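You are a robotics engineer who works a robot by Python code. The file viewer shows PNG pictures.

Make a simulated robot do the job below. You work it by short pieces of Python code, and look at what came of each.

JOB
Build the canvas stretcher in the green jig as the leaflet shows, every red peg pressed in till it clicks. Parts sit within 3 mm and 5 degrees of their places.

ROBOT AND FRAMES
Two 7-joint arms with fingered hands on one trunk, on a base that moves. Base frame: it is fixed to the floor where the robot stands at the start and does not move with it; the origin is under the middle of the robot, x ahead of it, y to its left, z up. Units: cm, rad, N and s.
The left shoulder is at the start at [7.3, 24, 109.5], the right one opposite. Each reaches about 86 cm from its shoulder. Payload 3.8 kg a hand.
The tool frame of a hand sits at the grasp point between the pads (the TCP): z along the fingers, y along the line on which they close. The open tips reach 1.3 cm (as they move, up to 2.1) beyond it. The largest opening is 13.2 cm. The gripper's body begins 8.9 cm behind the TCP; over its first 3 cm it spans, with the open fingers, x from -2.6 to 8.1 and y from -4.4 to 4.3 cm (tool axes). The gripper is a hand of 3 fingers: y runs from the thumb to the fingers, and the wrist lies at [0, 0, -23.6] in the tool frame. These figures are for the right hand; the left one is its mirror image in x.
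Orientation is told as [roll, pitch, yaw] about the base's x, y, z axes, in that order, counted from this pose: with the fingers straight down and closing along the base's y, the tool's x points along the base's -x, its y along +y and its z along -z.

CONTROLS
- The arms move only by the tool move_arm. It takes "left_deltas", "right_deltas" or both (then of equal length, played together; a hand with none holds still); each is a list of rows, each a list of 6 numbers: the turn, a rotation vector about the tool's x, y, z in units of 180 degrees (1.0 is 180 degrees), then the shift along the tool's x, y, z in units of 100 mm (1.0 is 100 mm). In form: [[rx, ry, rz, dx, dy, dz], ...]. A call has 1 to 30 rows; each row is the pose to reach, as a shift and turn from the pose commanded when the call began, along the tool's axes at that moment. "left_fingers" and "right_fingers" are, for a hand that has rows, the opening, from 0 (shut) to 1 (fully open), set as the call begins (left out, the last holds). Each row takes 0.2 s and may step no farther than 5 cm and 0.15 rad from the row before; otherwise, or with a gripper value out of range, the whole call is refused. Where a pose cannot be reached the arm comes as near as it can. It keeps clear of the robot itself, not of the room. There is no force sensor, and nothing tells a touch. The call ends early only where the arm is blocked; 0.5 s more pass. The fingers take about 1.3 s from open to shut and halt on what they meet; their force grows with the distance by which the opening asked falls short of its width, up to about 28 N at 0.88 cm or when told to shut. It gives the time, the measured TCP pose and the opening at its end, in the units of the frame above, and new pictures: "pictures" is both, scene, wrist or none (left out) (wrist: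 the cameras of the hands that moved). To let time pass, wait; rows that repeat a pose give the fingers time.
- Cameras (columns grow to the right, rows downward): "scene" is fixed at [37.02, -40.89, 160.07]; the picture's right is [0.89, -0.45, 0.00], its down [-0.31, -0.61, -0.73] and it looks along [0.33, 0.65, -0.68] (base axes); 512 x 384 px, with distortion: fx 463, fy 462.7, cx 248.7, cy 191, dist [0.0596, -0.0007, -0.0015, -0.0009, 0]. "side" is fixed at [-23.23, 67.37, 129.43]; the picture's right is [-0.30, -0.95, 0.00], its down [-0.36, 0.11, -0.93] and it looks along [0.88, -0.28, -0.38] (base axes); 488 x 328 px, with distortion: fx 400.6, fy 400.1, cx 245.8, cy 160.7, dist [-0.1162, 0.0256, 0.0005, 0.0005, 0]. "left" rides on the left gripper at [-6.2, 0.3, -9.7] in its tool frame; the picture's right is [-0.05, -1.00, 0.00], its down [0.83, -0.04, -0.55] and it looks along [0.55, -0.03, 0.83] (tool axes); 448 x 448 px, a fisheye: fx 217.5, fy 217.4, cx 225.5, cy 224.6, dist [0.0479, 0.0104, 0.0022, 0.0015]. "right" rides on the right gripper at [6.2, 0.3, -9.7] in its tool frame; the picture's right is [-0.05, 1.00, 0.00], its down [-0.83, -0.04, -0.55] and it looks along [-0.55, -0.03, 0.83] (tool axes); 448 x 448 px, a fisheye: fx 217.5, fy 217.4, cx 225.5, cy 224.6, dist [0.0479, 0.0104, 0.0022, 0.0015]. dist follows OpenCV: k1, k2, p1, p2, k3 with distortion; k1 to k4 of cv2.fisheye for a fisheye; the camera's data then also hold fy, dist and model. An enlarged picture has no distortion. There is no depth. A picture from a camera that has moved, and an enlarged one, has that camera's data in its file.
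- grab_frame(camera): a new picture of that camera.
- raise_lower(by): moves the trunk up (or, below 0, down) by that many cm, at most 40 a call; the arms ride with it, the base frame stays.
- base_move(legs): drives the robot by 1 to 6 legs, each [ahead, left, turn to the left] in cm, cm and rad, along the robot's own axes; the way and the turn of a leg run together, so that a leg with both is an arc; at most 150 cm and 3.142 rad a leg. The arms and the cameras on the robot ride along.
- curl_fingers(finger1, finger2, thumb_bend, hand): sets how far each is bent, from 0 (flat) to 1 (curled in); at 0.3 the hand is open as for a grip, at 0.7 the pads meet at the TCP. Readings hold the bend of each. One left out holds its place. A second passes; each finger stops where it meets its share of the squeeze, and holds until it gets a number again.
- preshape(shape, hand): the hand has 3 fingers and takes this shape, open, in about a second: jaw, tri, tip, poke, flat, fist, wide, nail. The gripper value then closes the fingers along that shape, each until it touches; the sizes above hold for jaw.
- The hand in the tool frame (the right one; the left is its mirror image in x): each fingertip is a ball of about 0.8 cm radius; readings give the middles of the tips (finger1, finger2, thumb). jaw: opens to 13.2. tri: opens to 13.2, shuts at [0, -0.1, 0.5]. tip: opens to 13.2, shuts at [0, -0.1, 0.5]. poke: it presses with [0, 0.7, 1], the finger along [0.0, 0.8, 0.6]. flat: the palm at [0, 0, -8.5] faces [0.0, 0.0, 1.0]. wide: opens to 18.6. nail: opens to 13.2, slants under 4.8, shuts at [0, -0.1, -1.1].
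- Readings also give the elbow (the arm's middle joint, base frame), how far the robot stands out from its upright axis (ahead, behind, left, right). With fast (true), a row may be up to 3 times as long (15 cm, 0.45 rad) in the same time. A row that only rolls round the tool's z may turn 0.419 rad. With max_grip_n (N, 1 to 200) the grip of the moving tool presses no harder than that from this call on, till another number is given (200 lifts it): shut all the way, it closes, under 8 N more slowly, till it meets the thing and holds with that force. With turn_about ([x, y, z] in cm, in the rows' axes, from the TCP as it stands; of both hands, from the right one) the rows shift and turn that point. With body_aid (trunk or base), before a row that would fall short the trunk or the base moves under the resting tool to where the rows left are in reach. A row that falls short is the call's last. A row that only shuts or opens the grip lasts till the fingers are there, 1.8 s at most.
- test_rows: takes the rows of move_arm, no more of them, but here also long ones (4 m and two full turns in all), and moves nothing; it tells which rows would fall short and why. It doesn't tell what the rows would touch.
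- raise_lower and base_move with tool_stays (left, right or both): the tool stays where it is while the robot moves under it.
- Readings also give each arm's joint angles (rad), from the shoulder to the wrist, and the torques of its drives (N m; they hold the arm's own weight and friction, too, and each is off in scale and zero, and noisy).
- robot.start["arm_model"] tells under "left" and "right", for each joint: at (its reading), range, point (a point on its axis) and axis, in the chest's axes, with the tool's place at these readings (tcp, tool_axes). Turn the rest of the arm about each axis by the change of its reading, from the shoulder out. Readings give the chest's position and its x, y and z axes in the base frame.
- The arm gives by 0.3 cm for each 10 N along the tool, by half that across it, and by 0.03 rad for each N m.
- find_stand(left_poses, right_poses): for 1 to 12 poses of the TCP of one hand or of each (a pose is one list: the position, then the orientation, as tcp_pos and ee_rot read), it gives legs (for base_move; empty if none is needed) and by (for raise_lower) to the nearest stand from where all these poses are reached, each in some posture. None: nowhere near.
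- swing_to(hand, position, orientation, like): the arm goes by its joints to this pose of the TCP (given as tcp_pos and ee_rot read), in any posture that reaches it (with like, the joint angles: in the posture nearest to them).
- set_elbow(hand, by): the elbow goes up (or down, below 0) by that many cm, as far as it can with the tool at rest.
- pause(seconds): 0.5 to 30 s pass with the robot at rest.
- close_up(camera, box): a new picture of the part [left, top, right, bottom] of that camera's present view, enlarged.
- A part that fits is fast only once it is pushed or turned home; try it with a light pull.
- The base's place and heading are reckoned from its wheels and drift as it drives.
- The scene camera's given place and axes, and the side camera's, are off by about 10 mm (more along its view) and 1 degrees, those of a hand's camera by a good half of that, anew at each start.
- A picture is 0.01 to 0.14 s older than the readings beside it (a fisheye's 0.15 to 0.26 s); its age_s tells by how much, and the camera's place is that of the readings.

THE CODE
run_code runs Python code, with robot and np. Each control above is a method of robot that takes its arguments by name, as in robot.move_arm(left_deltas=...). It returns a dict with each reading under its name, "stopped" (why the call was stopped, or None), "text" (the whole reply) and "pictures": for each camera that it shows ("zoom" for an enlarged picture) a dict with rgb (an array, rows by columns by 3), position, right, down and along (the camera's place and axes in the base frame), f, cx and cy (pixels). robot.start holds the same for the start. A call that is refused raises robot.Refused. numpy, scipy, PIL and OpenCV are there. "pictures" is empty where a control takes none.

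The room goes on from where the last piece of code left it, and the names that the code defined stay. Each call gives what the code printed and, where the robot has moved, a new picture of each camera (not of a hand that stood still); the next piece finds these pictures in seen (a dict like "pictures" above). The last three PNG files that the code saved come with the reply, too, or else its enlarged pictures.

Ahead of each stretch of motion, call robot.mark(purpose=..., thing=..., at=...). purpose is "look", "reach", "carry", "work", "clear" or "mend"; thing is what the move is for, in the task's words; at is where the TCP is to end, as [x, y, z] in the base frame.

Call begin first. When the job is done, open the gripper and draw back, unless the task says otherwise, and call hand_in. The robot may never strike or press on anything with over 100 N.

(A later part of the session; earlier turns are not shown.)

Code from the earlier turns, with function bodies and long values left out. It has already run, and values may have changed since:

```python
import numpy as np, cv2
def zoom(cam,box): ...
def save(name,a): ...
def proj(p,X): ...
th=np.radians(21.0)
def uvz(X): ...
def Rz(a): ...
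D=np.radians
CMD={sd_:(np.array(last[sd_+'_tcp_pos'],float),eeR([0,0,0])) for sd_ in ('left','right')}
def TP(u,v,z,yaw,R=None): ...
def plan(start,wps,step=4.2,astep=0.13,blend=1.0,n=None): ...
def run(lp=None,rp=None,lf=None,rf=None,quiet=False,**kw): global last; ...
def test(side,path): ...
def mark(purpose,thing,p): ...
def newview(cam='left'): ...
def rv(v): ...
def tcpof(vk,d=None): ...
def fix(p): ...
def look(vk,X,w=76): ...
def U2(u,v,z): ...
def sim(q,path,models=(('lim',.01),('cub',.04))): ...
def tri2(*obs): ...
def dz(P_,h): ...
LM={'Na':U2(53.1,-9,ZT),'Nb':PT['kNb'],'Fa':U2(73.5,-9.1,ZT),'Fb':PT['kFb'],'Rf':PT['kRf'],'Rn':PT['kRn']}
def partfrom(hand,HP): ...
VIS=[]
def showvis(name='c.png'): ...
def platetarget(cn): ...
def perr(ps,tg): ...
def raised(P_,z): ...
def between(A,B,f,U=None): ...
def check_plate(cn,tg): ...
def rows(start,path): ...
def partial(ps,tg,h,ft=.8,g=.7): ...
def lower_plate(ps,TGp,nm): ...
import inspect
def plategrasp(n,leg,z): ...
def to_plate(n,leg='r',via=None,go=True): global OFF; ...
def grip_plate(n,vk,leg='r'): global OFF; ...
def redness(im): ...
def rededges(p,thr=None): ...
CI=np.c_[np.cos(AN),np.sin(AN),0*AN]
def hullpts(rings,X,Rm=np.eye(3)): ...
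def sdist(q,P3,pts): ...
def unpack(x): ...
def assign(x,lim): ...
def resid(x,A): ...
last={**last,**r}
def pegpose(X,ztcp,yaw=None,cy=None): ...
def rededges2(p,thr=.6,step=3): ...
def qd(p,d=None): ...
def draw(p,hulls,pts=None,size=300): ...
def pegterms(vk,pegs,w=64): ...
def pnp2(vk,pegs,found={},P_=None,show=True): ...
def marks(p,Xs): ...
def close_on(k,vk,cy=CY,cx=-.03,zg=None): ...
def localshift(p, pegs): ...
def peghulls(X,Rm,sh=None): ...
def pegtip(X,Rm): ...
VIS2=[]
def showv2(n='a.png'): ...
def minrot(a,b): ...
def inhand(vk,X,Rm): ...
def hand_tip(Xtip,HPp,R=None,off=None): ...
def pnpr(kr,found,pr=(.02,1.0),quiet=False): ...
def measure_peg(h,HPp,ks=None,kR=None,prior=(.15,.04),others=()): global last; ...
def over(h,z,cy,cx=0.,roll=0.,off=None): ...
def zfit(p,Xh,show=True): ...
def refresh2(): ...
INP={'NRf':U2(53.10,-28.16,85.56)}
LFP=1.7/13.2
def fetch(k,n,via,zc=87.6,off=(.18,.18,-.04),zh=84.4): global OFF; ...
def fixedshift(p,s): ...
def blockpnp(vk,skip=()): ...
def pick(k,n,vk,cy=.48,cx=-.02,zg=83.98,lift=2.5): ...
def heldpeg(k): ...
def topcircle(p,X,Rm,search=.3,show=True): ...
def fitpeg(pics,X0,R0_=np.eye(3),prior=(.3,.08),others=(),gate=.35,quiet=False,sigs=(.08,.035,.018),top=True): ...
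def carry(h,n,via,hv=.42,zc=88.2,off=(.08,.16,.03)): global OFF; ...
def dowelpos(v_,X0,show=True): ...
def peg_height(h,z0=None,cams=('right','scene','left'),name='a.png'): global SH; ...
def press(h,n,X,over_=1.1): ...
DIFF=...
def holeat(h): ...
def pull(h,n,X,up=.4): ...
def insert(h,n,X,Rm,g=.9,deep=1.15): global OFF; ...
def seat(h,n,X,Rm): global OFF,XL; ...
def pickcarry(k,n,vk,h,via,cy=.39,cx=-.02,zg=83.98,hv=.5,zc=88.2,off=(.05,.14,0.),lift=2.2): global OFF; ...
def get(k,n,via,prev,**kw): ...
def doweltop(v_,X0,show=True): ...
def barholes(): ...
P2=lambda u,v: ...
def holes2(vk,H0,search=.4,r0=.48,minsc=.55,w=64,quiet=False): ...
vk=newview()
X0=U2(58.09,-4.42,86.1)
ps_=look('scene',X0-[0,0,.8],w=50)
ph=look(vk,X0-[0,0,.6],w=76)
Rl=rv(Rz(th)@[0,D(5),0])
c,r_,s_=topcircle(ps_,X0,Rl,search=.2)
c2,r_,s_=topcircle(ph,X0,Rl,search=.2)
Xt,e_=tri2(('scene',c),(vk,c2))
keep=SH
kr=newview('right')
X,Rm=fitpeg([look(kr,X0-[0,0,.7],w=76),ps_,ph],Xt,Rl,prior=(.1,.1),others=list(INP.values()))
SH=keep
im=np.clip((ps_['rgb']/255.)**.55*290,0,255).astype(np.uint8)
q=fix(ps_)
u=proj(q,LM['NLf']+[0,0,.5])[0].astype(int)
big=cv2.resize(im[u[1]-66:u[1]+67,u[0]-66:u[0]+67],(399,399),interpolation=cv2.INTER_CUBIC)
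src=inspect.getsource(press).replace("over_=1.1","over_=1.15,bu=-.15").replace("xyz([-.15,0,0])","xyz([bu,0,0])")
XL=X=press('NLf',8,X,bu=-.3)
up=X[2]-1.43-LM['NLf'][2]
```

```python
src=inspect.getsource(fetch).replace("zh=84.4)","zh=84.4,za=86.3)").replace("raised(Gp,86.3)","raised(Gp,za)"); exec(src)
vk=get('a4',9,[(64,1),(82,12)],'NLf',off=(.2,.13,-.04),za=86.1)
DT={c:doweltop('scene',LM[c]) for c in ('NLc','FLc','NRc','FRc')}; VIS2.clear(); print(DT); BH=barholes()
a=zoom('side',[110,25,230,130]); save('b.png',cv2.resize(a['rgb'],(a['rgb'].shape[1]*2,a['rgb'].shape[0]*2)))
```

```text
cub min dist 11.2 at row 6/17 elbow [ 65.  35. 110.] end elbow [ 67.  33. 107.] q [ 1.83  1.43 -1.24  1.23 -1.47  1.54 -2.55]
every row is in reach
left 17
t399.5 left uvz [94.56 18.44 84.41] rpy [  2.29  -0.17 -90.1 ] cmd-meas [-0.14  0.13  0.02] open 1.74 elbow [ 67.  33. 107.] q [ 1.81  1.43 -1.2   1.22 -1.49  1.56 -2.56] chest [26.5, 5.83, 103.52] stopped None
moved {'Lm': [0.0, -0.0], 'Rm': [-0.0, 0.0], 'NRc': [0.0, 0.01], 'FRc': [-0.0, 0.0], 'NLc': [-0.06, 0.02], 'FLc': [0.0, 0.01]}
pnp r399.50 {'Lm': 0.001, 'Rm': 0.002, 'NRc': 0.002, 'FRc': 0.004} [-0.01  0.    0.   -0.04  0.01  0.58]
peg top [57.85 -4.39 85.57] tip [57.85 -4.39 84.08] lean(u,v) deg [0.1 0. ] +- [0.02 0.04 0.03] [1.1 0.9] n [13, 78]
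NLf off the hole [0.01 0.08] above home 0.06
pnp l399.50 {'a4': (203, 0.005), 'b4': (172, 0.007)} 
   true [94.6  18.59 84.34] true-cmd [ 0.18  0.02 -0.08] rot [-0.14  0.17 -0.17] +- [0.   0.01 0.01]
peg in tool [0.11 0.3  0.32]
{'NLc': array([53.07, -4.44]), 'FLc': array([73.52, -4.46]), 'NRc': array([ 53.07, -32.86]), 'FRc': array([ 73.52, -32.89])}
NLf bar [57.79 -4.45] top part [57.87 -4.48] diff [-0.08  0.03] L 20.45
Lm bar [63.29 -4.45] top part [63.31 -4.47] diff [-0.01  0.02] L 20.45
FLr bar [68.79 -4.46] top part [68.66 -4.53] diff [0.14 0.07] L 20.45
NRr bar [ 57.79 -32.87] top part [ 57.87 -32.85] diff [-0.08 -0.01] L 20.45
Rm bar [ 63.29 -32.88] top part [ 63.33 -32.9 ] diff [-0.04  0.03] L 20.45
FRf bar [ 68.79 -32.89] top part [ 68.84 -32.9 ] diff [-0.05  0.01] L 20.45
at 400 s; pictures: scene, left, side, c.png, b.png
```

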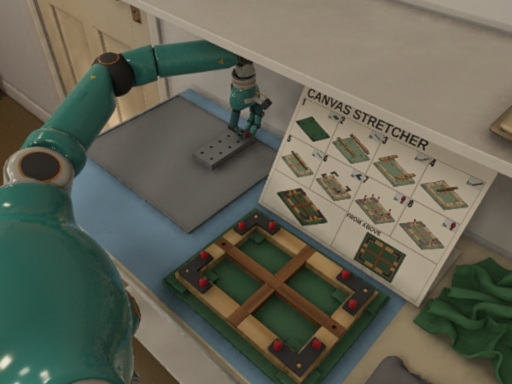

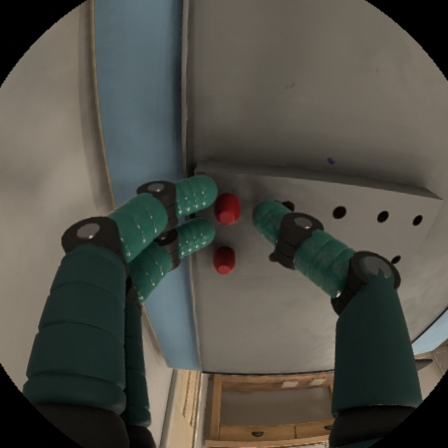

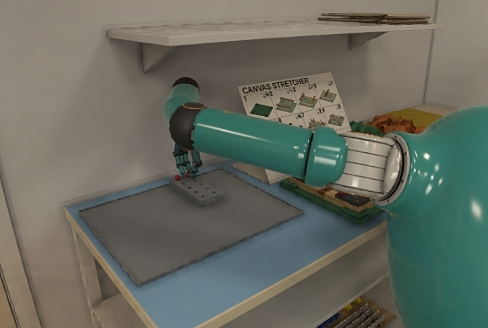

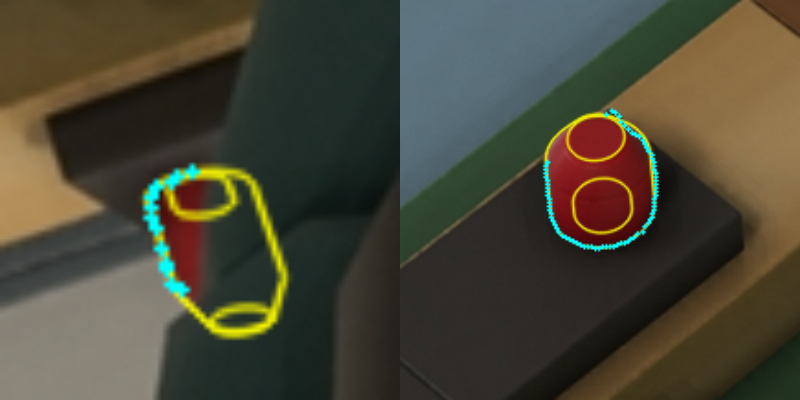

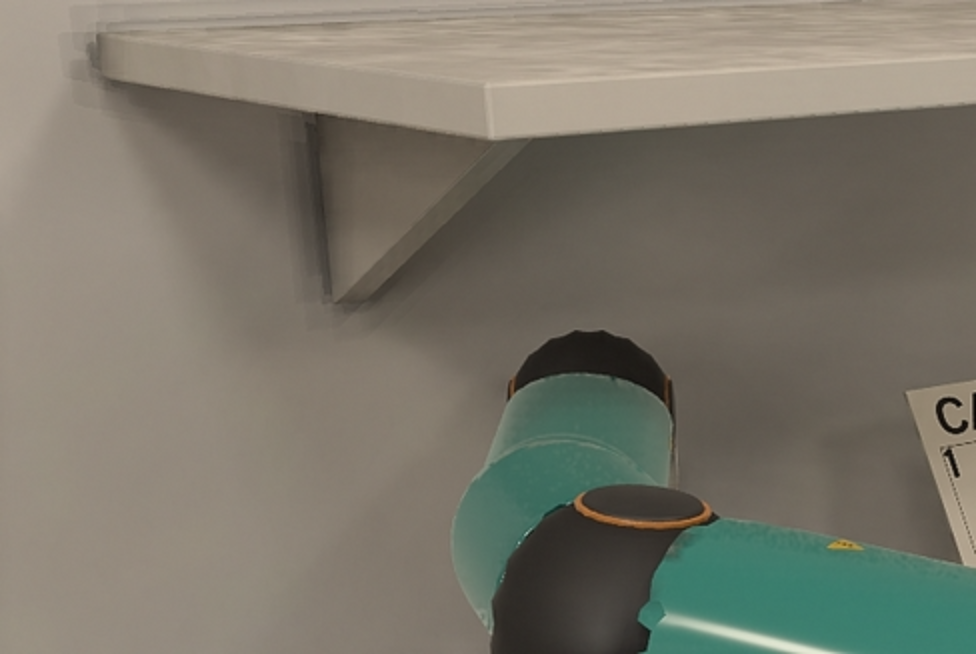

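```python
DIFF['Rm']=(-.04,.02); DIFF['Lm']=(-.01,.02)
X,Rm,HPp=pickcarry('a4',9,vk,'Rm',[(86,14,86.9),(67,4,88.6),(63.2,-9,88.6)],zc=87.6,off=(.08,.13,-.02),cy=.32,lift=2.0)
```

```text
shift [-0.    0.13 -0.36]
   cub min dist 10.3 at row 10/25 elbow [ 65.  36. 110.] end elbow [ 65.  -4. 109.] q [ 2.28  0.29 -1.36  1.18 -1.43  1.6  -1.39]
every row is in reach
left 25 [ 62.89 -33.02  86.69]
t401.8 left uvz [94.51 18.66 83.96] rpy [  2.35  -0.4  -90.1 ] cmd-meas [-0.1   0.01  0.1 ] open 0.52 elbow [ 67.  33. 107.] q [ 1.81  1.43 -1.2   1.22 -1.49  1.55 -2.56] chest [26.49, 5.82, 103.52] stopped None
[[-1.25, 0.91, 0.45], [1.13, 1.01, 0.47], [0.01, -1.14, 0.35]]
t406.9 left uvz [ 62.86 -33.07  86.79] rpy [  1.43   0.57 -90.04] cmd-meas [ 0.02  0.05 -0.1 ] open 0.32 elbow [ 65.  -4. 108.] q [ 2.25  0.29 -1.3   1.19 -1.48  1.64 -1.39] chest [26.5, 5.84, 103.48] stopped None
[[-1.25, 0.91, 0.45], [1.13, 1.01, 0.47], [0.01, -1.14, 0.35]]
pnp l406.90 res {'Lm': 0.004, 'NRc': 0.002, 'FRc': 0.001, 'NLc': 0.004} 
   true [ 62.94 -32.99  86.65] true-cmd [ 0.05  0.03 -0.04] rot [-0.29 -0.02 -0.03]
pnp r406.90 {'Lm': 0.001, 'NRc': 0.002} [-0.01  0.    0.   -0.03  0.04  0.54]
   top rim r0.39 s0.58 [ 63.21 -32.97  86.64]
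peg top [ 63.21 -32.95  86.59] tip [ 63.3  -32.97  83.71] lean(u,v) deg [-1.7  0.4] +- [0.01 0.02 0.02] [0.7 0.5] n [36, 42, 54]
tip-hole [-0.02 -0.08  0.43] above home 1.91 in hand [0.04 0.27 0.07] [-0.01  0.29  2.95]
at 407 s; pictures: scene, left, side, a.png
```

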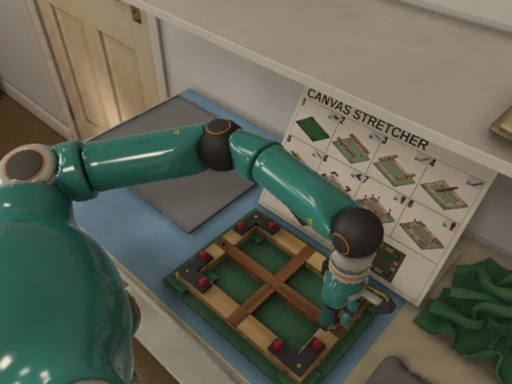

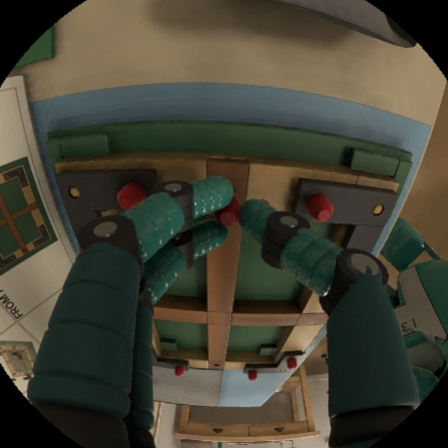

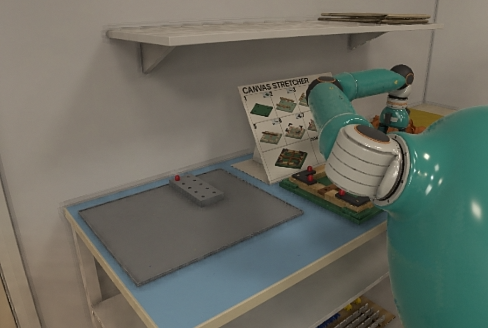

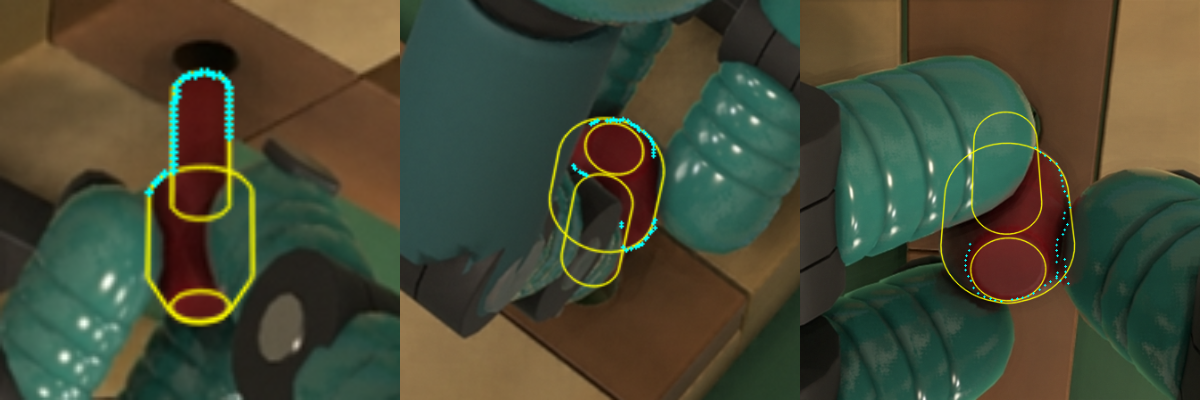

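```python
X=seat('Rm',9,X,Rm); pull('Rm',9,X,up=.45)
```

```text
correct [0.02 0.07 0.  ] down 1.82
t408.6 left uvz [ 62.98 -32.94  85.18] rpy [  0.17   1.15 -89.98] cmd-meas [-0.03 -0.02 -0.31] open 0.43 elbow [ 65.  -4. 107.] q [ 2.22  0.28 -1.31  1.17 -1.48  1.63 -1.4 ] chest [26.47, 5.85, 103.49] stopped None
[[-1.25, 0.91, 0.45], [1.19, 0.96, 0.57], [-0.03, -1.06, 0.4]]
t409.6 left uvz [ 63.06 -32.78  86.81] rpy [  1.95   0.06 -90.1 ] cmd-meas [ 0.15 -0.15 -0.07] open 1.88 elbow [ 65.  -3. 108.] q [ 2.25  0.3  -1.3   1.22 -1.49  1.63 -1.38] chest [26.5, 5.83, 103.48] stopped None
moved {'Lm': [0.0, 0.0], 'NRc': [-0.0, 0.01], 'NLc': [-0.0, 0.0], 'FLc': [0.0, -0.0]}
pnp r409.60 {'Lm': 0.001, 'NRc': 0.001} [-0.01  0.    0.   -0.02  0.07  0.55]
pnp l409.60 res {'Lm': 0.008, 'NRc': 0.006, 'FRc': 0.007, 'NLc': 0.015} 
   true [ 63.1  -32.89  86.66] true-cmd [-0.12  0.04 -0.08] rot [ 0.34  0.34 -0.13]
   top rim r0.39 s0.58 [ 63.21 -32.94  85.27]
peg top [ 63.23 -32.97  85.31] tip [ 63.32 -32.98  83.27] lean(u,v) deg [-2.5  0.2] +- [0.01 0.01 0.02] [0.6 0.6] n [49, 76, 76]
Rm off the hole [-0.09 -0.08] above home 0.60
  shift [ 0.22 -0.06  0.  ]
[[-1.12, 0.5, 0.54], [1.21, 0.6, 0.49], [0.0, -0.83, 0.4]]
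t412.5 left uvz [ 63.06 -32.92  85.61] rpy [  2.29  -0.4  -90.16] cmd-meas [ 0.22 -0.07 -1.14] open 0.0 elbow [ 65.  -3. 108.] q [ 2.23  0.3  -1.31  1.22 -1.51  1.61 -1.38] chest [26.31, 5.77, 103.48] stopped None
[[-1.16, -0.06, 0.3], [1.15, -0.05, 0.21], [-0.01, 0.21, -0.17]] [6.6, 2.16, 0.06, 0.04, -0.37, -0.52, -0.03]
t414.2 left uvz [ 62.95 -32.79  86.32] rpy [  2.06   0.06 -90.1 ] cmd-meas [ 0.03 -0.15 -0.06] open 1.51 elbow [ 65.  -3. 108.] q [ 2.24  0.3  -1.3   1.22 -1.5   1.63 -1.37] chest [26.44, 5.85, 103.41] stopped None
moved {'Lm': [-0.01, 0.01], 'NRc': [0.03, 0.01], 'NLc': [-0.0, 0.0]}
pnp r414.20 {'Lm': 0.001, 'NRc': 0.002} [-0.01  0.    0.    0.01  0.02  0.53]
pnp l414.20 res {'Lm': 0.009, 'NRc': 0.008, 'FRc': 0.009, 'NLc': 0.007} 
   true [ 63.08 -32.81  86.25] true-cmd [ 0.09  0.12 -0.01] rot [ 0.05 -0.04 -0.03]
   top rim r0.38 s0.59 [ 63.33 -32.92  84.72]
peg top [ 63.34 -32.91  84.68] tip [ 63.38 -32.91  83.19] lean(u,v) deg [-1.3  0.3] +- [0.01 0.01 0.02] [0.6 0.7] n [51, 77, 52]
Rm off the hole [ 0.03 -0.01] above home -0.03
t416.7 left uvz [ 62.89 -33.04  84.67] rpy [  1.95   0.   -89.98] cmd-meas [ 0.08  0.02 -0.1 ] open 0.38 elbow [ 65.  -3. 108.] q [ 2.22  0.29 -1.32  1.22 -1.51  1.6  -1.37] chest [26.43, 5.85, 103.41] stopped None
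[[-1.24, 0.76, 0.48], [1.14, 1.09, 0.49], [0.07, -1.01, 0.37]]
t417.4 left uvz [ 63.   -32.82  84.96] rpy [  1.95   0.11 -89.98] cmd-meas [-0.04 -0.2   0.06] open 0.36 elbow [ 65.  -3. 108.] q [ 2.22  0.3  -1.31  1.23 -1.51  1.61 -1.37] chest [26.46, 5.85, 103.41] stopped None
hand rose 0.29
at 418 s; pictures: scene, left, side, c.png, a.png, b.png
```

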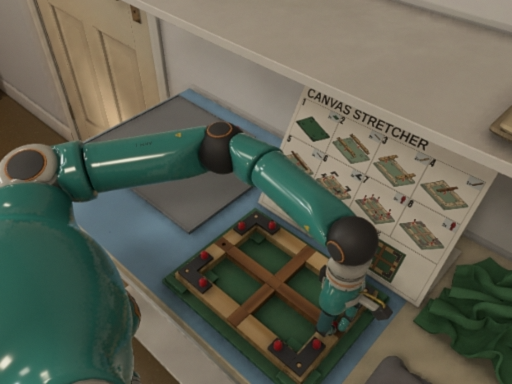

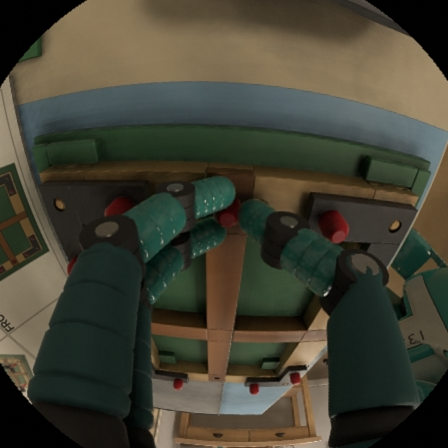

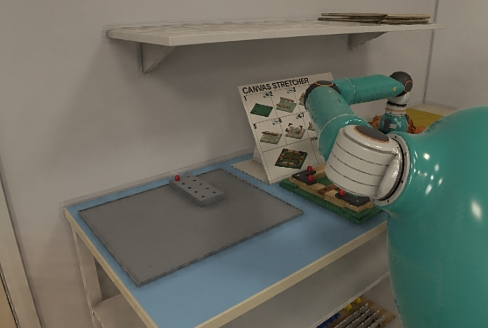

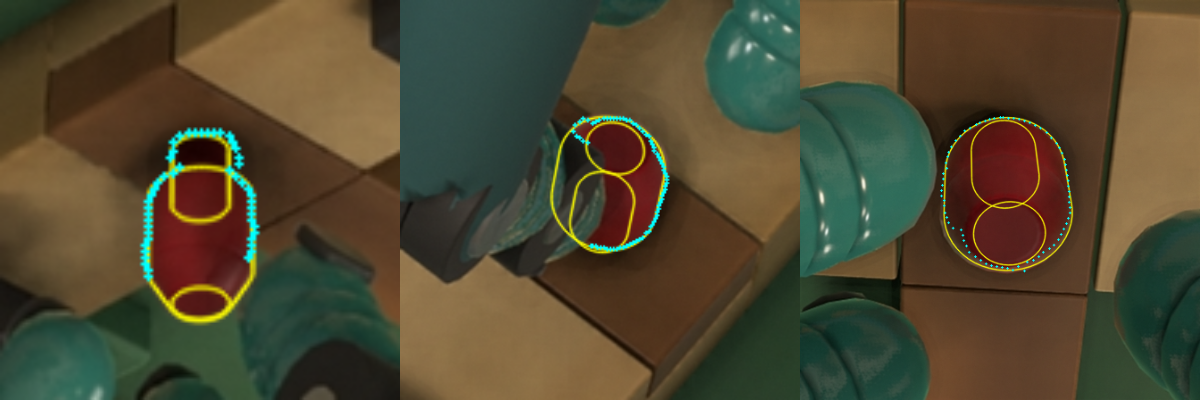

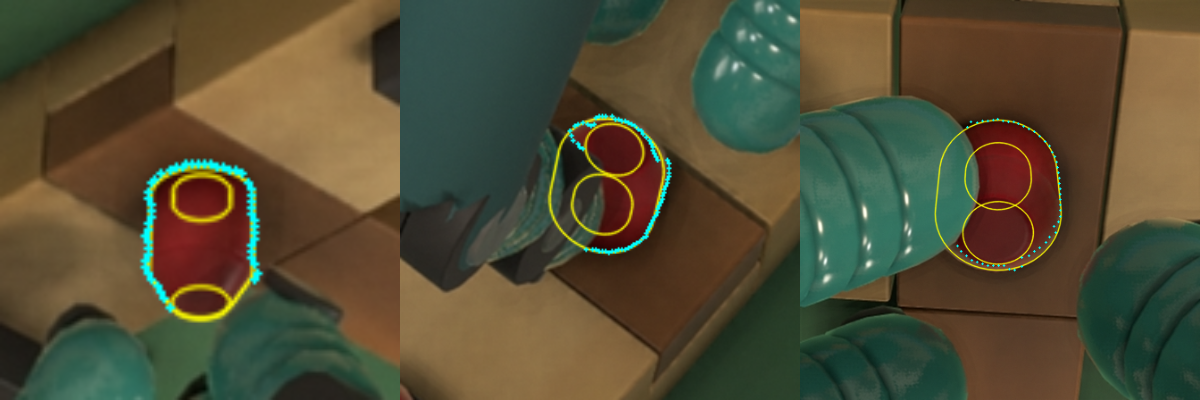

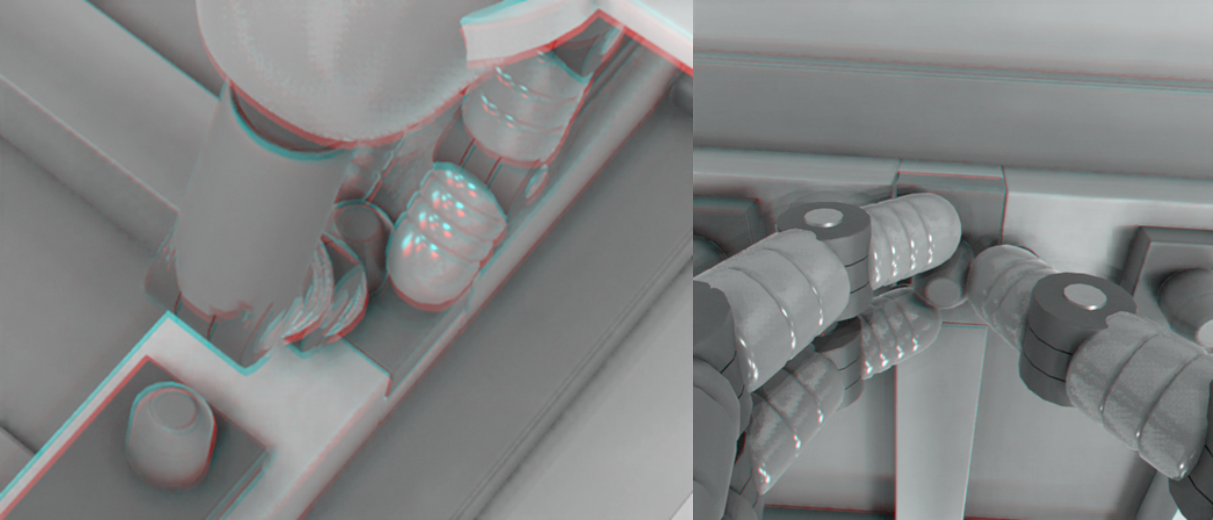

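```python
vk=get('b4',10,[(68,-8),(81,13)],'Rm',off=(.2,.07,-.04),za=85.8)
DT={c:doweltop('scene',LM[c]) for c in ('NLc','FLc','NRc','FRc')}; VIS2.clear(); print(DT); BH=barholes()
a=zoom('side',[110,25,230,130]); save('b.png',cv2.resize(a['rgb'],(a['rgb'].shape[1]*2,a['rgb'].shape[0]*2)))
```

```text
cub min dist 11.1 at row 10/22 elbow [ 68.  29. 110.] end elbow [ 66.  34. 108.] q [ 1.85  1.5  -1.3   1.21 -1.43  1.52 -2.63]
every row is in reach
left 22
t423.8 left uvz [94.58 22.3  84.23] rpy [  2.52  -0.17 -90.04] cmd-meas [-0.16 -0.07  0.2 ] open 1.69 elbow [ 66.  34. 108.] q [ 1.8   1.49 -1.23  1.2  -1.45  1.53 -2.63] chest [26.48, 5.77, 103.74] stopped None
moved {'Lm': [0.09, 0.01], 'NRc': [-0.11, 0.05], 'FRc': [-0.05, -0.01], 'NLc': [0.0, 0.0]}
pnp r423.80 {'Lm': 0.001, 'NRc': 0.001} [-0.01  0.    0.    0.01  0.04  0.54]
peg top [ 63.26 -32.86  84.62] tip [ 63.26 -32.85  83.13] lean(u,v) deg [ 0.1 -0.3] +- [0.02 0.02 0.02] [0.9 0.9] n [52, 112]
Rm off the hole [-0.05  0.04] above home -0.08
pnp l423.80 {'b4': (214, 0.008)} 
   true [94.58 22.34 84.18] true-cmd [ 0.16  0.12 -0.25] rot [-0.1  -0.02 -0.32] +- [0.01 0.01 0.02]
peg in tool [-0.05  0.33  0.17]
{'NLc': array([53.07, -4.44]), 'FLc': array([73.51, -4.46]), 'NRc': array([ 53.04, -32.86]), 'FRc': array([ 73.46, -32.9 ])}
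NLf bar [57.79 -4.44] top part [57.87 -4.48] diff [-0.08  0.04] L 20.44
Lm bar [63.29 -4.45] top part [63.39 -4.45] diff [-0.1  0. ] L 20.44
FLr bar [68.79 -4.46] top part [68.66 -4.53] diff [0.13 0.07] L 20.44
NRr bar [ 57.75 -32.87] top part [ 57.87 -32.85] diff [-0.12 -0.02] L 20.42
Rm bar [ 63.25 -32.88] top part [ 63.33 -32.9 ] diff [-0.08  0.02] L 20.42
FRf bar [ 68.75 -32.89] top part [ 68.84 -32.9 ] diff [-0.09  0.  ] L 20.42
at 424 s; pictures: scene, left, side, c.png, b.png
```

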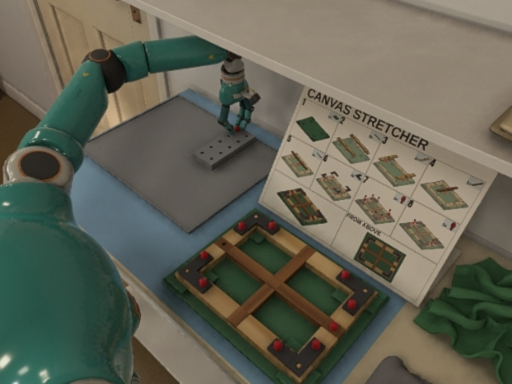

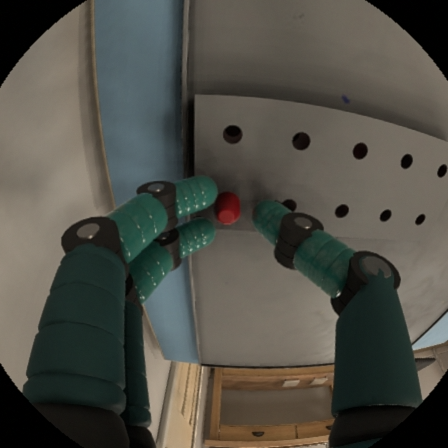

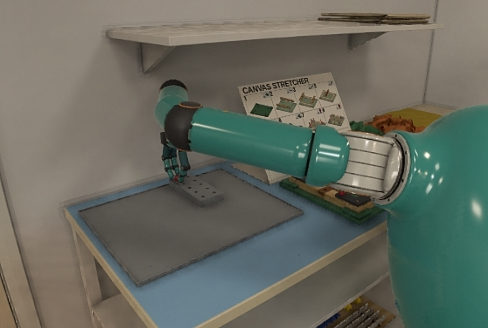

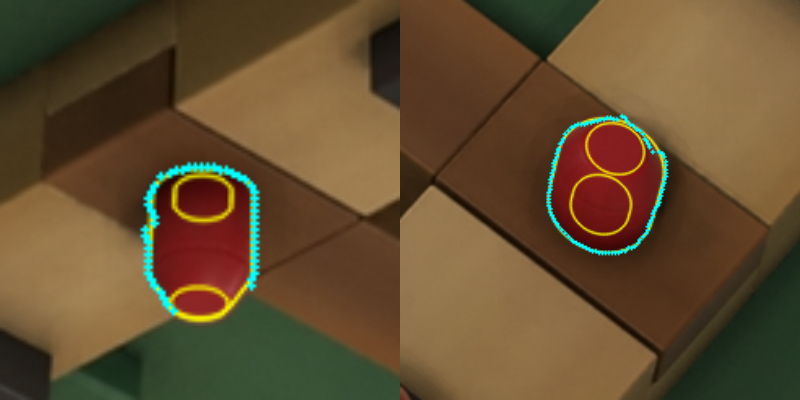

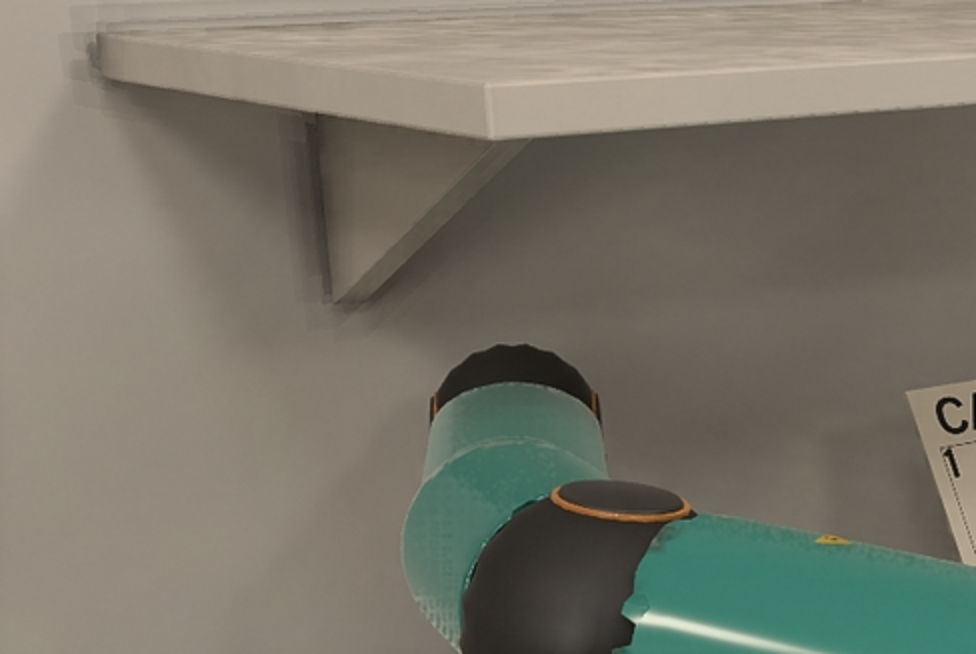

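```python
DIFF['Lm']=(-.10,0); LM['Rm']=np.r_[INP['Rm'][:2],83.277]
X,Rm,HPp=pickcarry('b4',10,vk,'Lm',[(86,17,86.9),(66,4,88.2)],zc=87.6,off=(.05,.12,-.04),cy=.33,lift=2.0)
```

```text
shift [ 0.01 -0.03 -0.2 ]
   cub min dist 10.7 at row 11/19 elbow [ 64.  36. 111.] end elbow [ 71.  24. 109.] q [ 2.04  1.16 -1.21  2.27 -1.38  1.6  -1.2 ]
every row is in reach
left 19 [62.94 -4.57 86.71]
t425.8 left uvz [94.23 22.11 84.08] rpy [  2.58  -0.17 -90.1 ] cmd-meas [0.2  0.09 0.15] open 0.54 elbow [ 66.  34. 108.] q [ 1.79  1.49 -1.23  1.21 -1.45  1.52 -2.63] chest [26.49, 5.78, 103.74] stopped None
[[-1.23, 0.93, 0.54], [1.17, 0.98, 0.57], [-0.04, -1.11, 0.49]]
t429.7 left uvz [63.06 -4.53 86.87] rpy [  1.49   0.69 -90.1 ] cmd-meas [-0.11 -0.04 -0.16] open 0.45 elbow [ 71.  24. 109.] q [ 2.03  1.16 -1.19  2.27 -1.39  1.62 -1.2 ] chest [26.3, 5.87, 103.79] stopped None
[[-1.18, 0.96, 0.55], [1.19, 0.82, 0.5], [-0.04, -1.11, 0.49]]
pnp l429.70 res {'NLc': 0.001, 'FLc': 0.004} 
   true [63.15 -4.49 86.86] true-cmd [0.21 0.08 0.15] rot [-0.19 -0.15 -0.03]
pnp r429.70 {'NRc': 0.001, 'FRc': 0.001} [-0.01  0.    0.    0.    0.03  0.54]
   top rim r0.36 s0.59 [63.36 -4.51 86.85]
peg top [63.37 -4.44 86.73] tip [63.64 -4.44 83.86] lean(u,v) deg [-5.4  0. ] +- [0.01 0.02 0.03] [0.5 0.5] n [27, 45, 48]
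tip-hole [0.3  0.01 0.58] above home 2.05 in hand [0.05 0.21 0.14] [0.01 0.41 3.01]
at 430 s; pictures: scene, left, side, a.png
```

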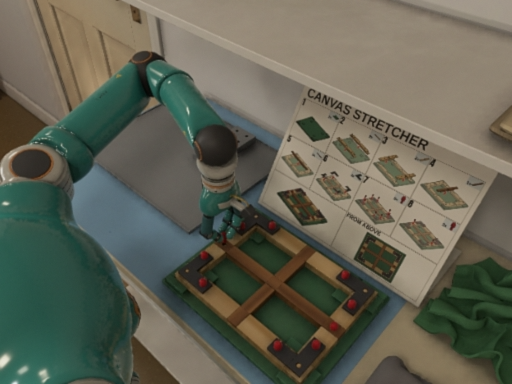

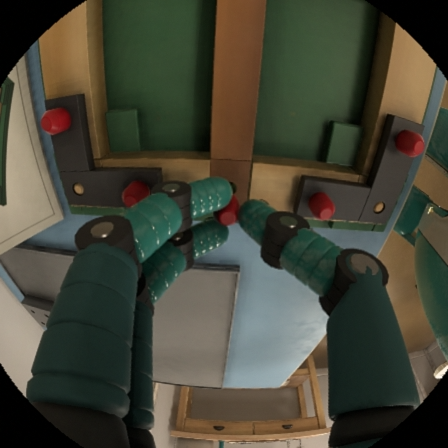

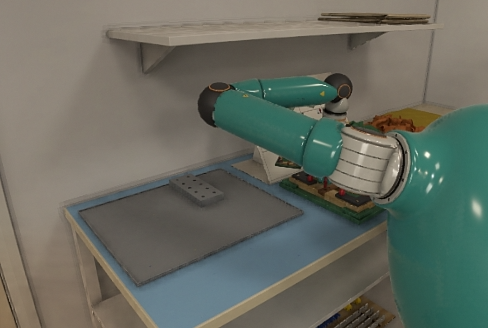

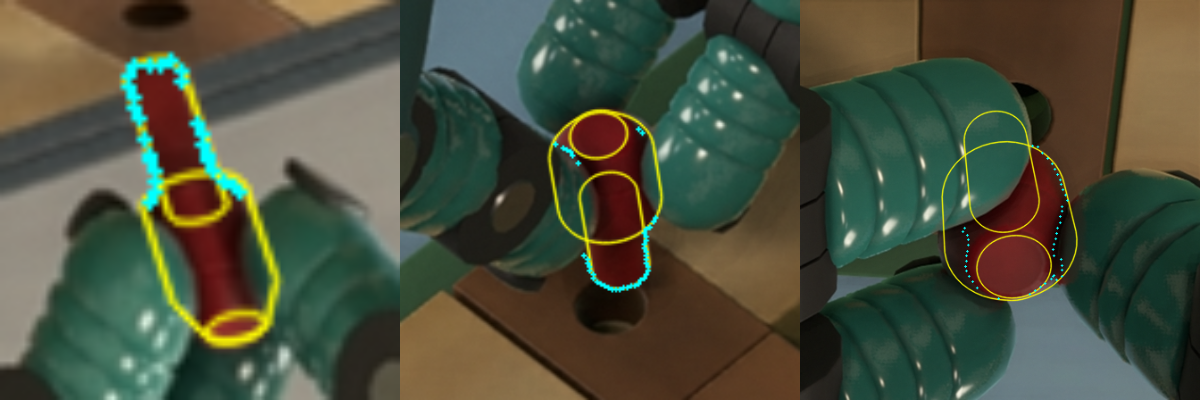

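```python
vk=newview(); kr=newview('right'); VIS.clear()
print(holes2('scene',{'Lm':LM['Lm']},.3,.465,.5))
fr=holes2(kr,{k:LM[k] for k in ['Lm','NRc','FRc']},.45,.465,.55,w=76); pnpr(kr,fr,pr=(.003,.15))
t,T=tcpof(vk); Xp,Rp=partfrom((t,T),HPp)
X,Rm=fitpeg([look(kr,Xp-[0,0,1.5],w=76),look('scene',Xp-[0,0,1.5],w=60),look(vk,Xp-[0,0,1.2],w=80)],Xp,Rp,prior=(.2,.06),others=list(INP.values())); showv2(); showvis()
print('tip-hole',uvz(pegtip(X,Rm)-holeat('Lm'))[0],inhand(vk,X,Rm)[0])
```

```text
scene Lm [63.38 -4.44 83.28] d [-0.    0.01] r0.466 e0.006 s0.72 
{'Lm': array([60.77, 18.57, 83.28])}
r429.70 Lm [63.37 -4.5  83.28] d [-0.02 -0.05] r0.444 e0.004 s0.88 
r429.70 NRc [ 52.99 -32.8   84.08] d [ 0.01 -0.01] r0.471 e0.005 s0.76 
r429.70 FRc [ 73.51 -32.88  84.08] d [-0.   -0.01] r0.472 e0.006 s0.63 
pnp r429.70 {'Lm': 0.001, 'NRc': 0.001, 'FRc': 0.0} [-0.01  0.    0.   -0.01  0.02  0.54]
   top rim r0.39 s0.58 [63.41 -4.41 86.73]
peg top [63.42 -4.45 86.77] tip [63.61 -4.48 83.9 ] lean(u,v) deg [-3.8  0.7] +- [0.01 0.02 0.02] [0.5 0.4] n [26, 41, 49]
tip-hole [ 0.26 -0.03  0.62] [0.04 0.26 0.1 ]
at 430 s; pictures: a.png, c.png
```

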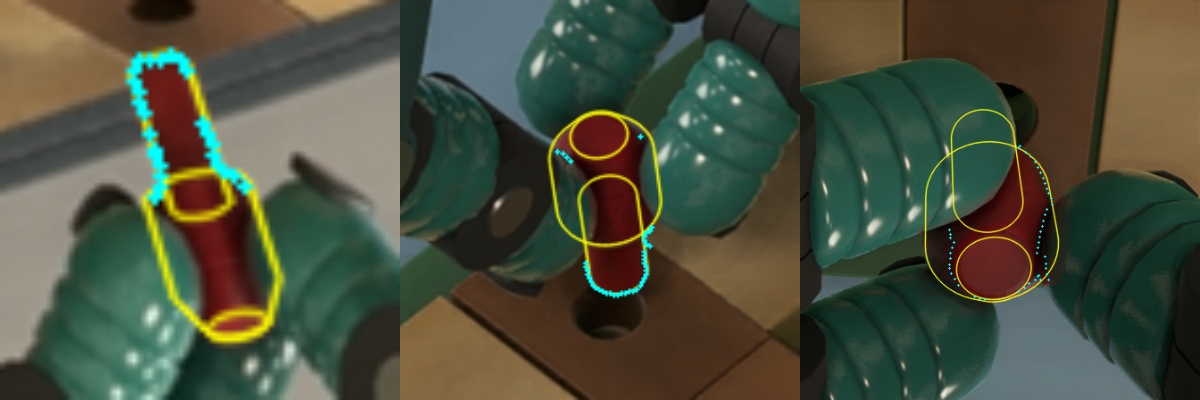

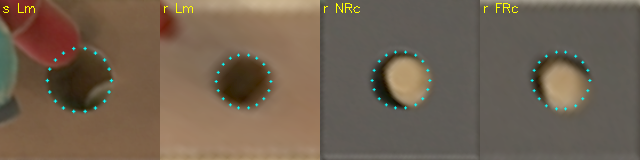

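```python
insert.__defaults__=(1.0,1.15)
X=seat('Lm',10,X,Rm); pull('Lm',10,X,up=.45)
```

```text
correct [-0.26  0.03  0.  ] down 1.82
t431.3 left uvz [62.8  -4.58 85.31] rpy [ -1.55   1.38 -90.16] cmd-meas [ 0.    0.01 -0.4 ] open 0.49 elbow [ 71.  24. 109.] q [ 1.99  1.15 -1.21  2.24 -1.39  1.59 -1.23] chest [26.29, 5.85, 103.95] stopped None
[[-1.2, 0.88, 0.33], [1.19, 0.82, 0.5], [0.01, -0.97, 0.36]]
t432.6 left uvz [63.1  -4.46 86.73] rpy [  2.01  -0.06 -90.21] cmd-meas [-0.01 -0.07  0.01] open 1.77 elbow [ 70.  24. 109.] q [ 2.02  1.17 -1.19  2.28 -1.41  1.6  -1.21] chest [26.33, 5.87, 103.94] stopped None
moved {'NRc': [0.0, -0.0], 'FRc': [0.0, 0.0], 'NLc': [-0.06, -0.03], 'FLc': [-0.05, 0.03]}
pnp r432.60 {'NRc': 0.0} [-0.01  0.    0.    0.04  0.05  0.53]
pnp l432.60 res {'NLc': 0.002, 'FLc': 0.002} 
   true [63.25 -4.48 86.77] true-cmd [0.17 0.06 0.03] rot [-0.04 -0.04 -0.1 ]
   top rim r0.39 s0.57 [63.18 -4.45 85.27]
peg top [63.19 -4.47 85.27] tip [63.22 -4.49 83.23] lean(u,v) deg [-0.8  0.8] +- [0.01 0.01 0.02] [0.6 0.5] n [42, 70, 76]
Lm off the hole [-0.16 -0.01] above home 0.56
  shift [0.05 0.02 0.  ]
[[-1.16, 0.25, 0.29], [1.26, 0.13, 0.37], [-0.03, 0.02, 0.0]]
t436.1 left uvz [62.9  -4.43 85.5 ] rpy [  2.52  -0.23 -90.16] cmd-meas [ 0.08 -0.09 -1.03] open 0.02 elbow [ 71.  24. 108.] q [ 1.99  1.16 -1.2   2.29 -1.45  1.58 -1.19] chest [26.26, 5.83, 103.97] stopped None
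[[-1.19, 0.06, 0.24], [1.16, 0.01, 0.27], [-0.07, 0.27, -0.22]] [4.45, 1.49, 0.25, 0.03, -0.72, -0.73, -0.02]
t438.2 left uvz [62.89 -4.48 86.44] rpy [  2.12  -0.11 -90.1 ] cmd-meas [ 0.12 -0.02 -0.18] open 1.63 elbow [ 70.  25. 110.] q [ 2.02  1.18 -1.21  2.29 -1.41  1.58 -1.2 ] chest [26.39, 5.87, 104.0] stopped None
moved {'NRc': [0.0, -0.01], 'FRc': [0.0, -0.0], 'NLc': [0.02, -0.03], 'FLc': [0.01, -0.02]}
pnp r438.20 {'NRc': 0.003, 'FRc': 0.002} [-0.01  0.    0.   -0.07 -0.03  0.53]
pnp l438.20 res {'NLc': 0.002, 'FLc': 0.002} 
   true [63.03 -4.37 86.31] true-cmd [0.02 0.12 0.05] rot [-0.07 -0.11 -0.04]
   top rim r0.37 s0.58 [63.31 -4.47 84.72]
peg top [63.31 -4.45 84.65] tip [63.3  -4.47 83.16] lean(u,v) deg [0.3 0.8] +- [0.01 0.01 0.02] [0.7 0.6] n [36, 82, 73]
Lm off the hole [-0.04  0.  ] above home -0.05
t440.8 left uvz [62.87 -4.49 84.78] rpy [  2.06  -0.23 -90.04] cmd-meas [ 0.1  -0.07 -0.21] open 0.39 elbow [ 70.  24. 108.] q [ 1.99  1.16 -1.23  2.29 -1.46  1.56 -1.19] chest [26.37, 5.86, 104.0] stopped None
[[-1.13, 0.88, 0.48], [1.19, 0.94, 0.48], [0.02, -1.09, 0.37]]
t441.6 left uvz [62.86 -4.37 84.82] rpy [  2.06  -0.11 -90.04] cmd-meas [ 0.11 -0.19  0.2 ] open 0.38 elbow [ 71.  24. 109.] q [ 1.99  1.16 -1.22  2.29 -1.45  1.57 -1.19] chest [26.4, 5.87, 104.0] stopped None
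hand rose 0.04
at 442 s; pictures: scene, left, side, c.png, a.png, b.png
```

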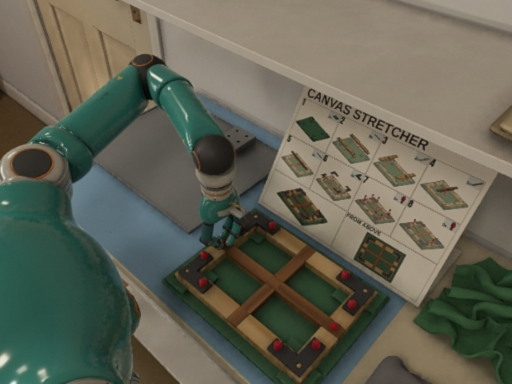

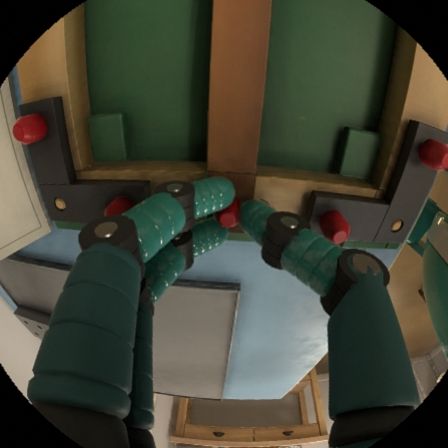

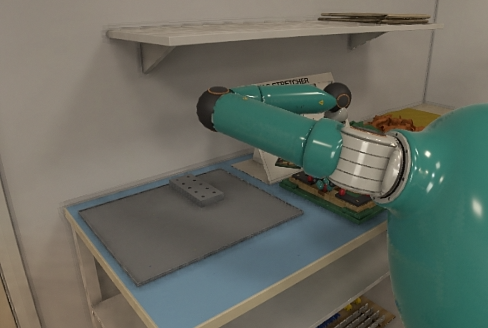

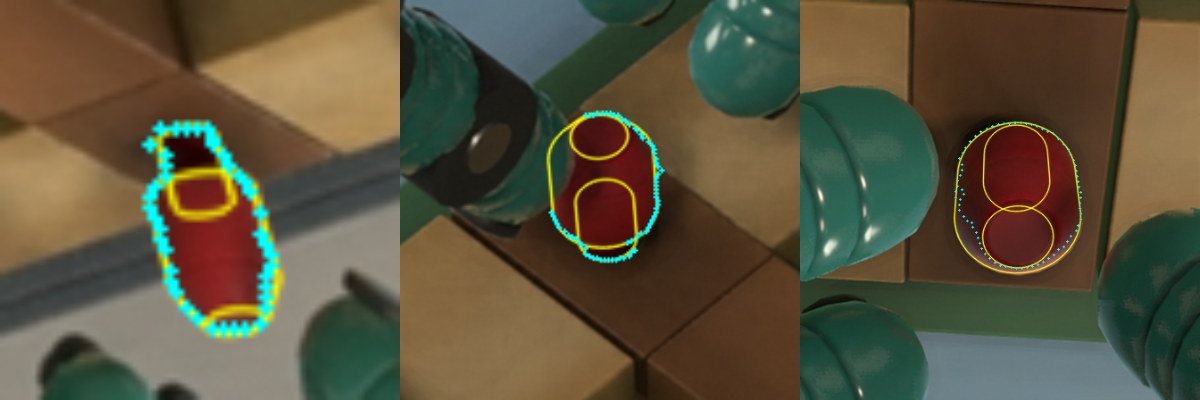

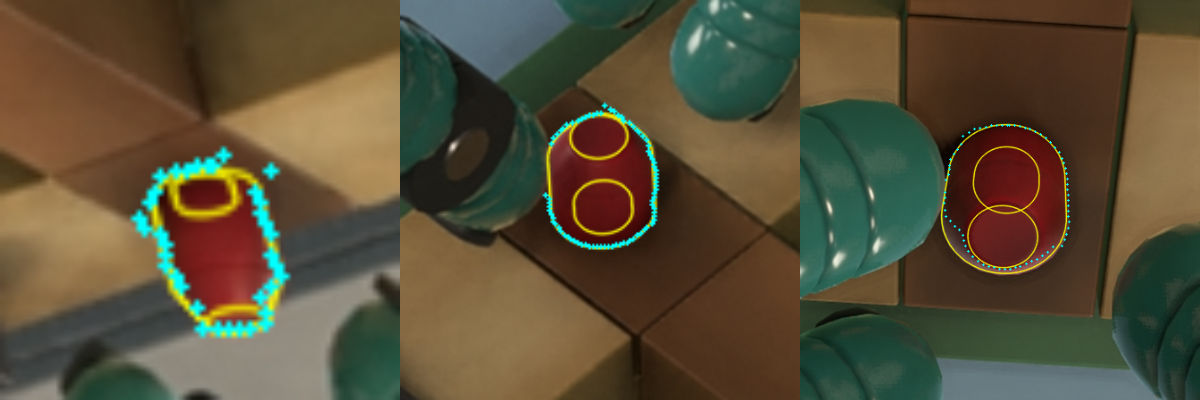

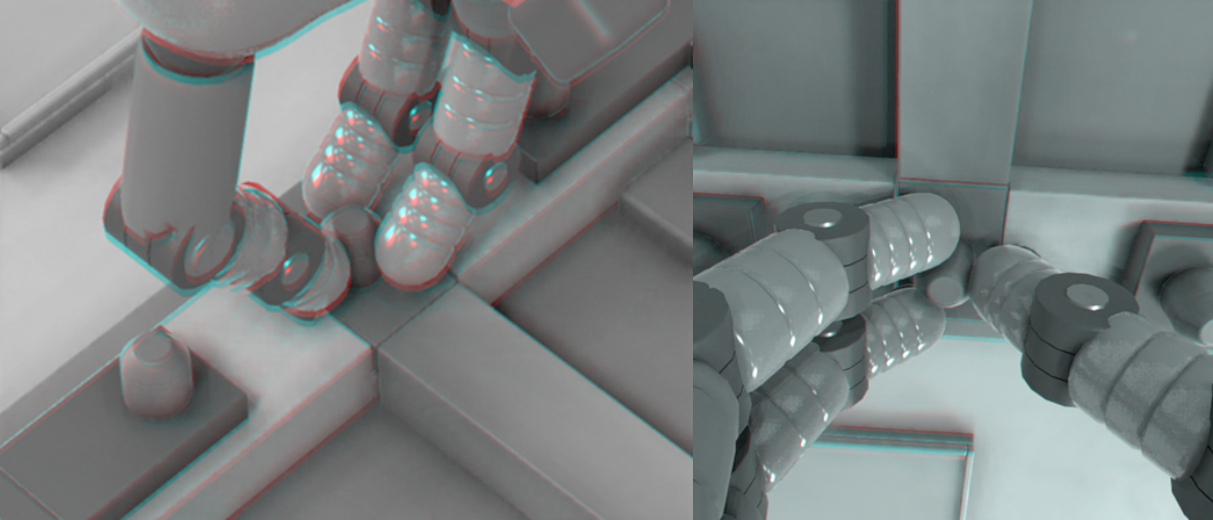

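```python
S_=CMD['left']; E_=TP(69,18,91,-90); U_=dz(S_,2.0)
path=plan(U_,[raised(S_,88.6),between(S_,E_,.5,(66,7,89.8)),E_],blend=1.0,step=4.0)
sim(last['left_joint angles'],[U_]+path); tt=test('left',[U_]+path); print(tt)
if 'every row' in tt:
    mark('clear','red peg 10 and the finished stretcher',E_)
    run([S_,dz(S_,.7),U_,raised(S_,88.0)],lf=LFP,max_grip_n=200,quiet=True)
    run(plan(CMD['left'],[between(S_,E_,.4,(65,3,89.8)),E_],blend=1.0,step=3.0),lf=1.0)
    a=zoom('scene',[150,195,400,383]); save('b.png',cv2.resize(a['rgb'],(1200,900),interpolation=cv2.INTER_CUBIC))
```

```text
lim min dist 7.9 at row 8/9 elbow [ 54.  44. 114.] end elbow [ 54.  44. 114.] q [ 1.86  2.   -1.12  2.28 -1.2   1.55 -2.02]
   cub min dist 7.9 at row 8/9 elbow [ 54.  44. 114.] end elbow [ 54.  44. 114.] q [ 1.86  2.   -1.12  2.28 -1.2   1.55 -2.02]
every row is in reach
left 
t446.8 left uvz [69.15 17.97 90.98] rpy [  0.46  -0.06 -90.16] cmd-meas [-0.15  0.03  0.02] open 13.16 elbow [ 53.  44. 114.] q [ 1.86  2.01 -1.1   2.28 -1.19  1.56 -2.02] chest [26.43, 5.79, 103.55] stopped None
at 447 s; pictures: scene, left, side, b.png
```

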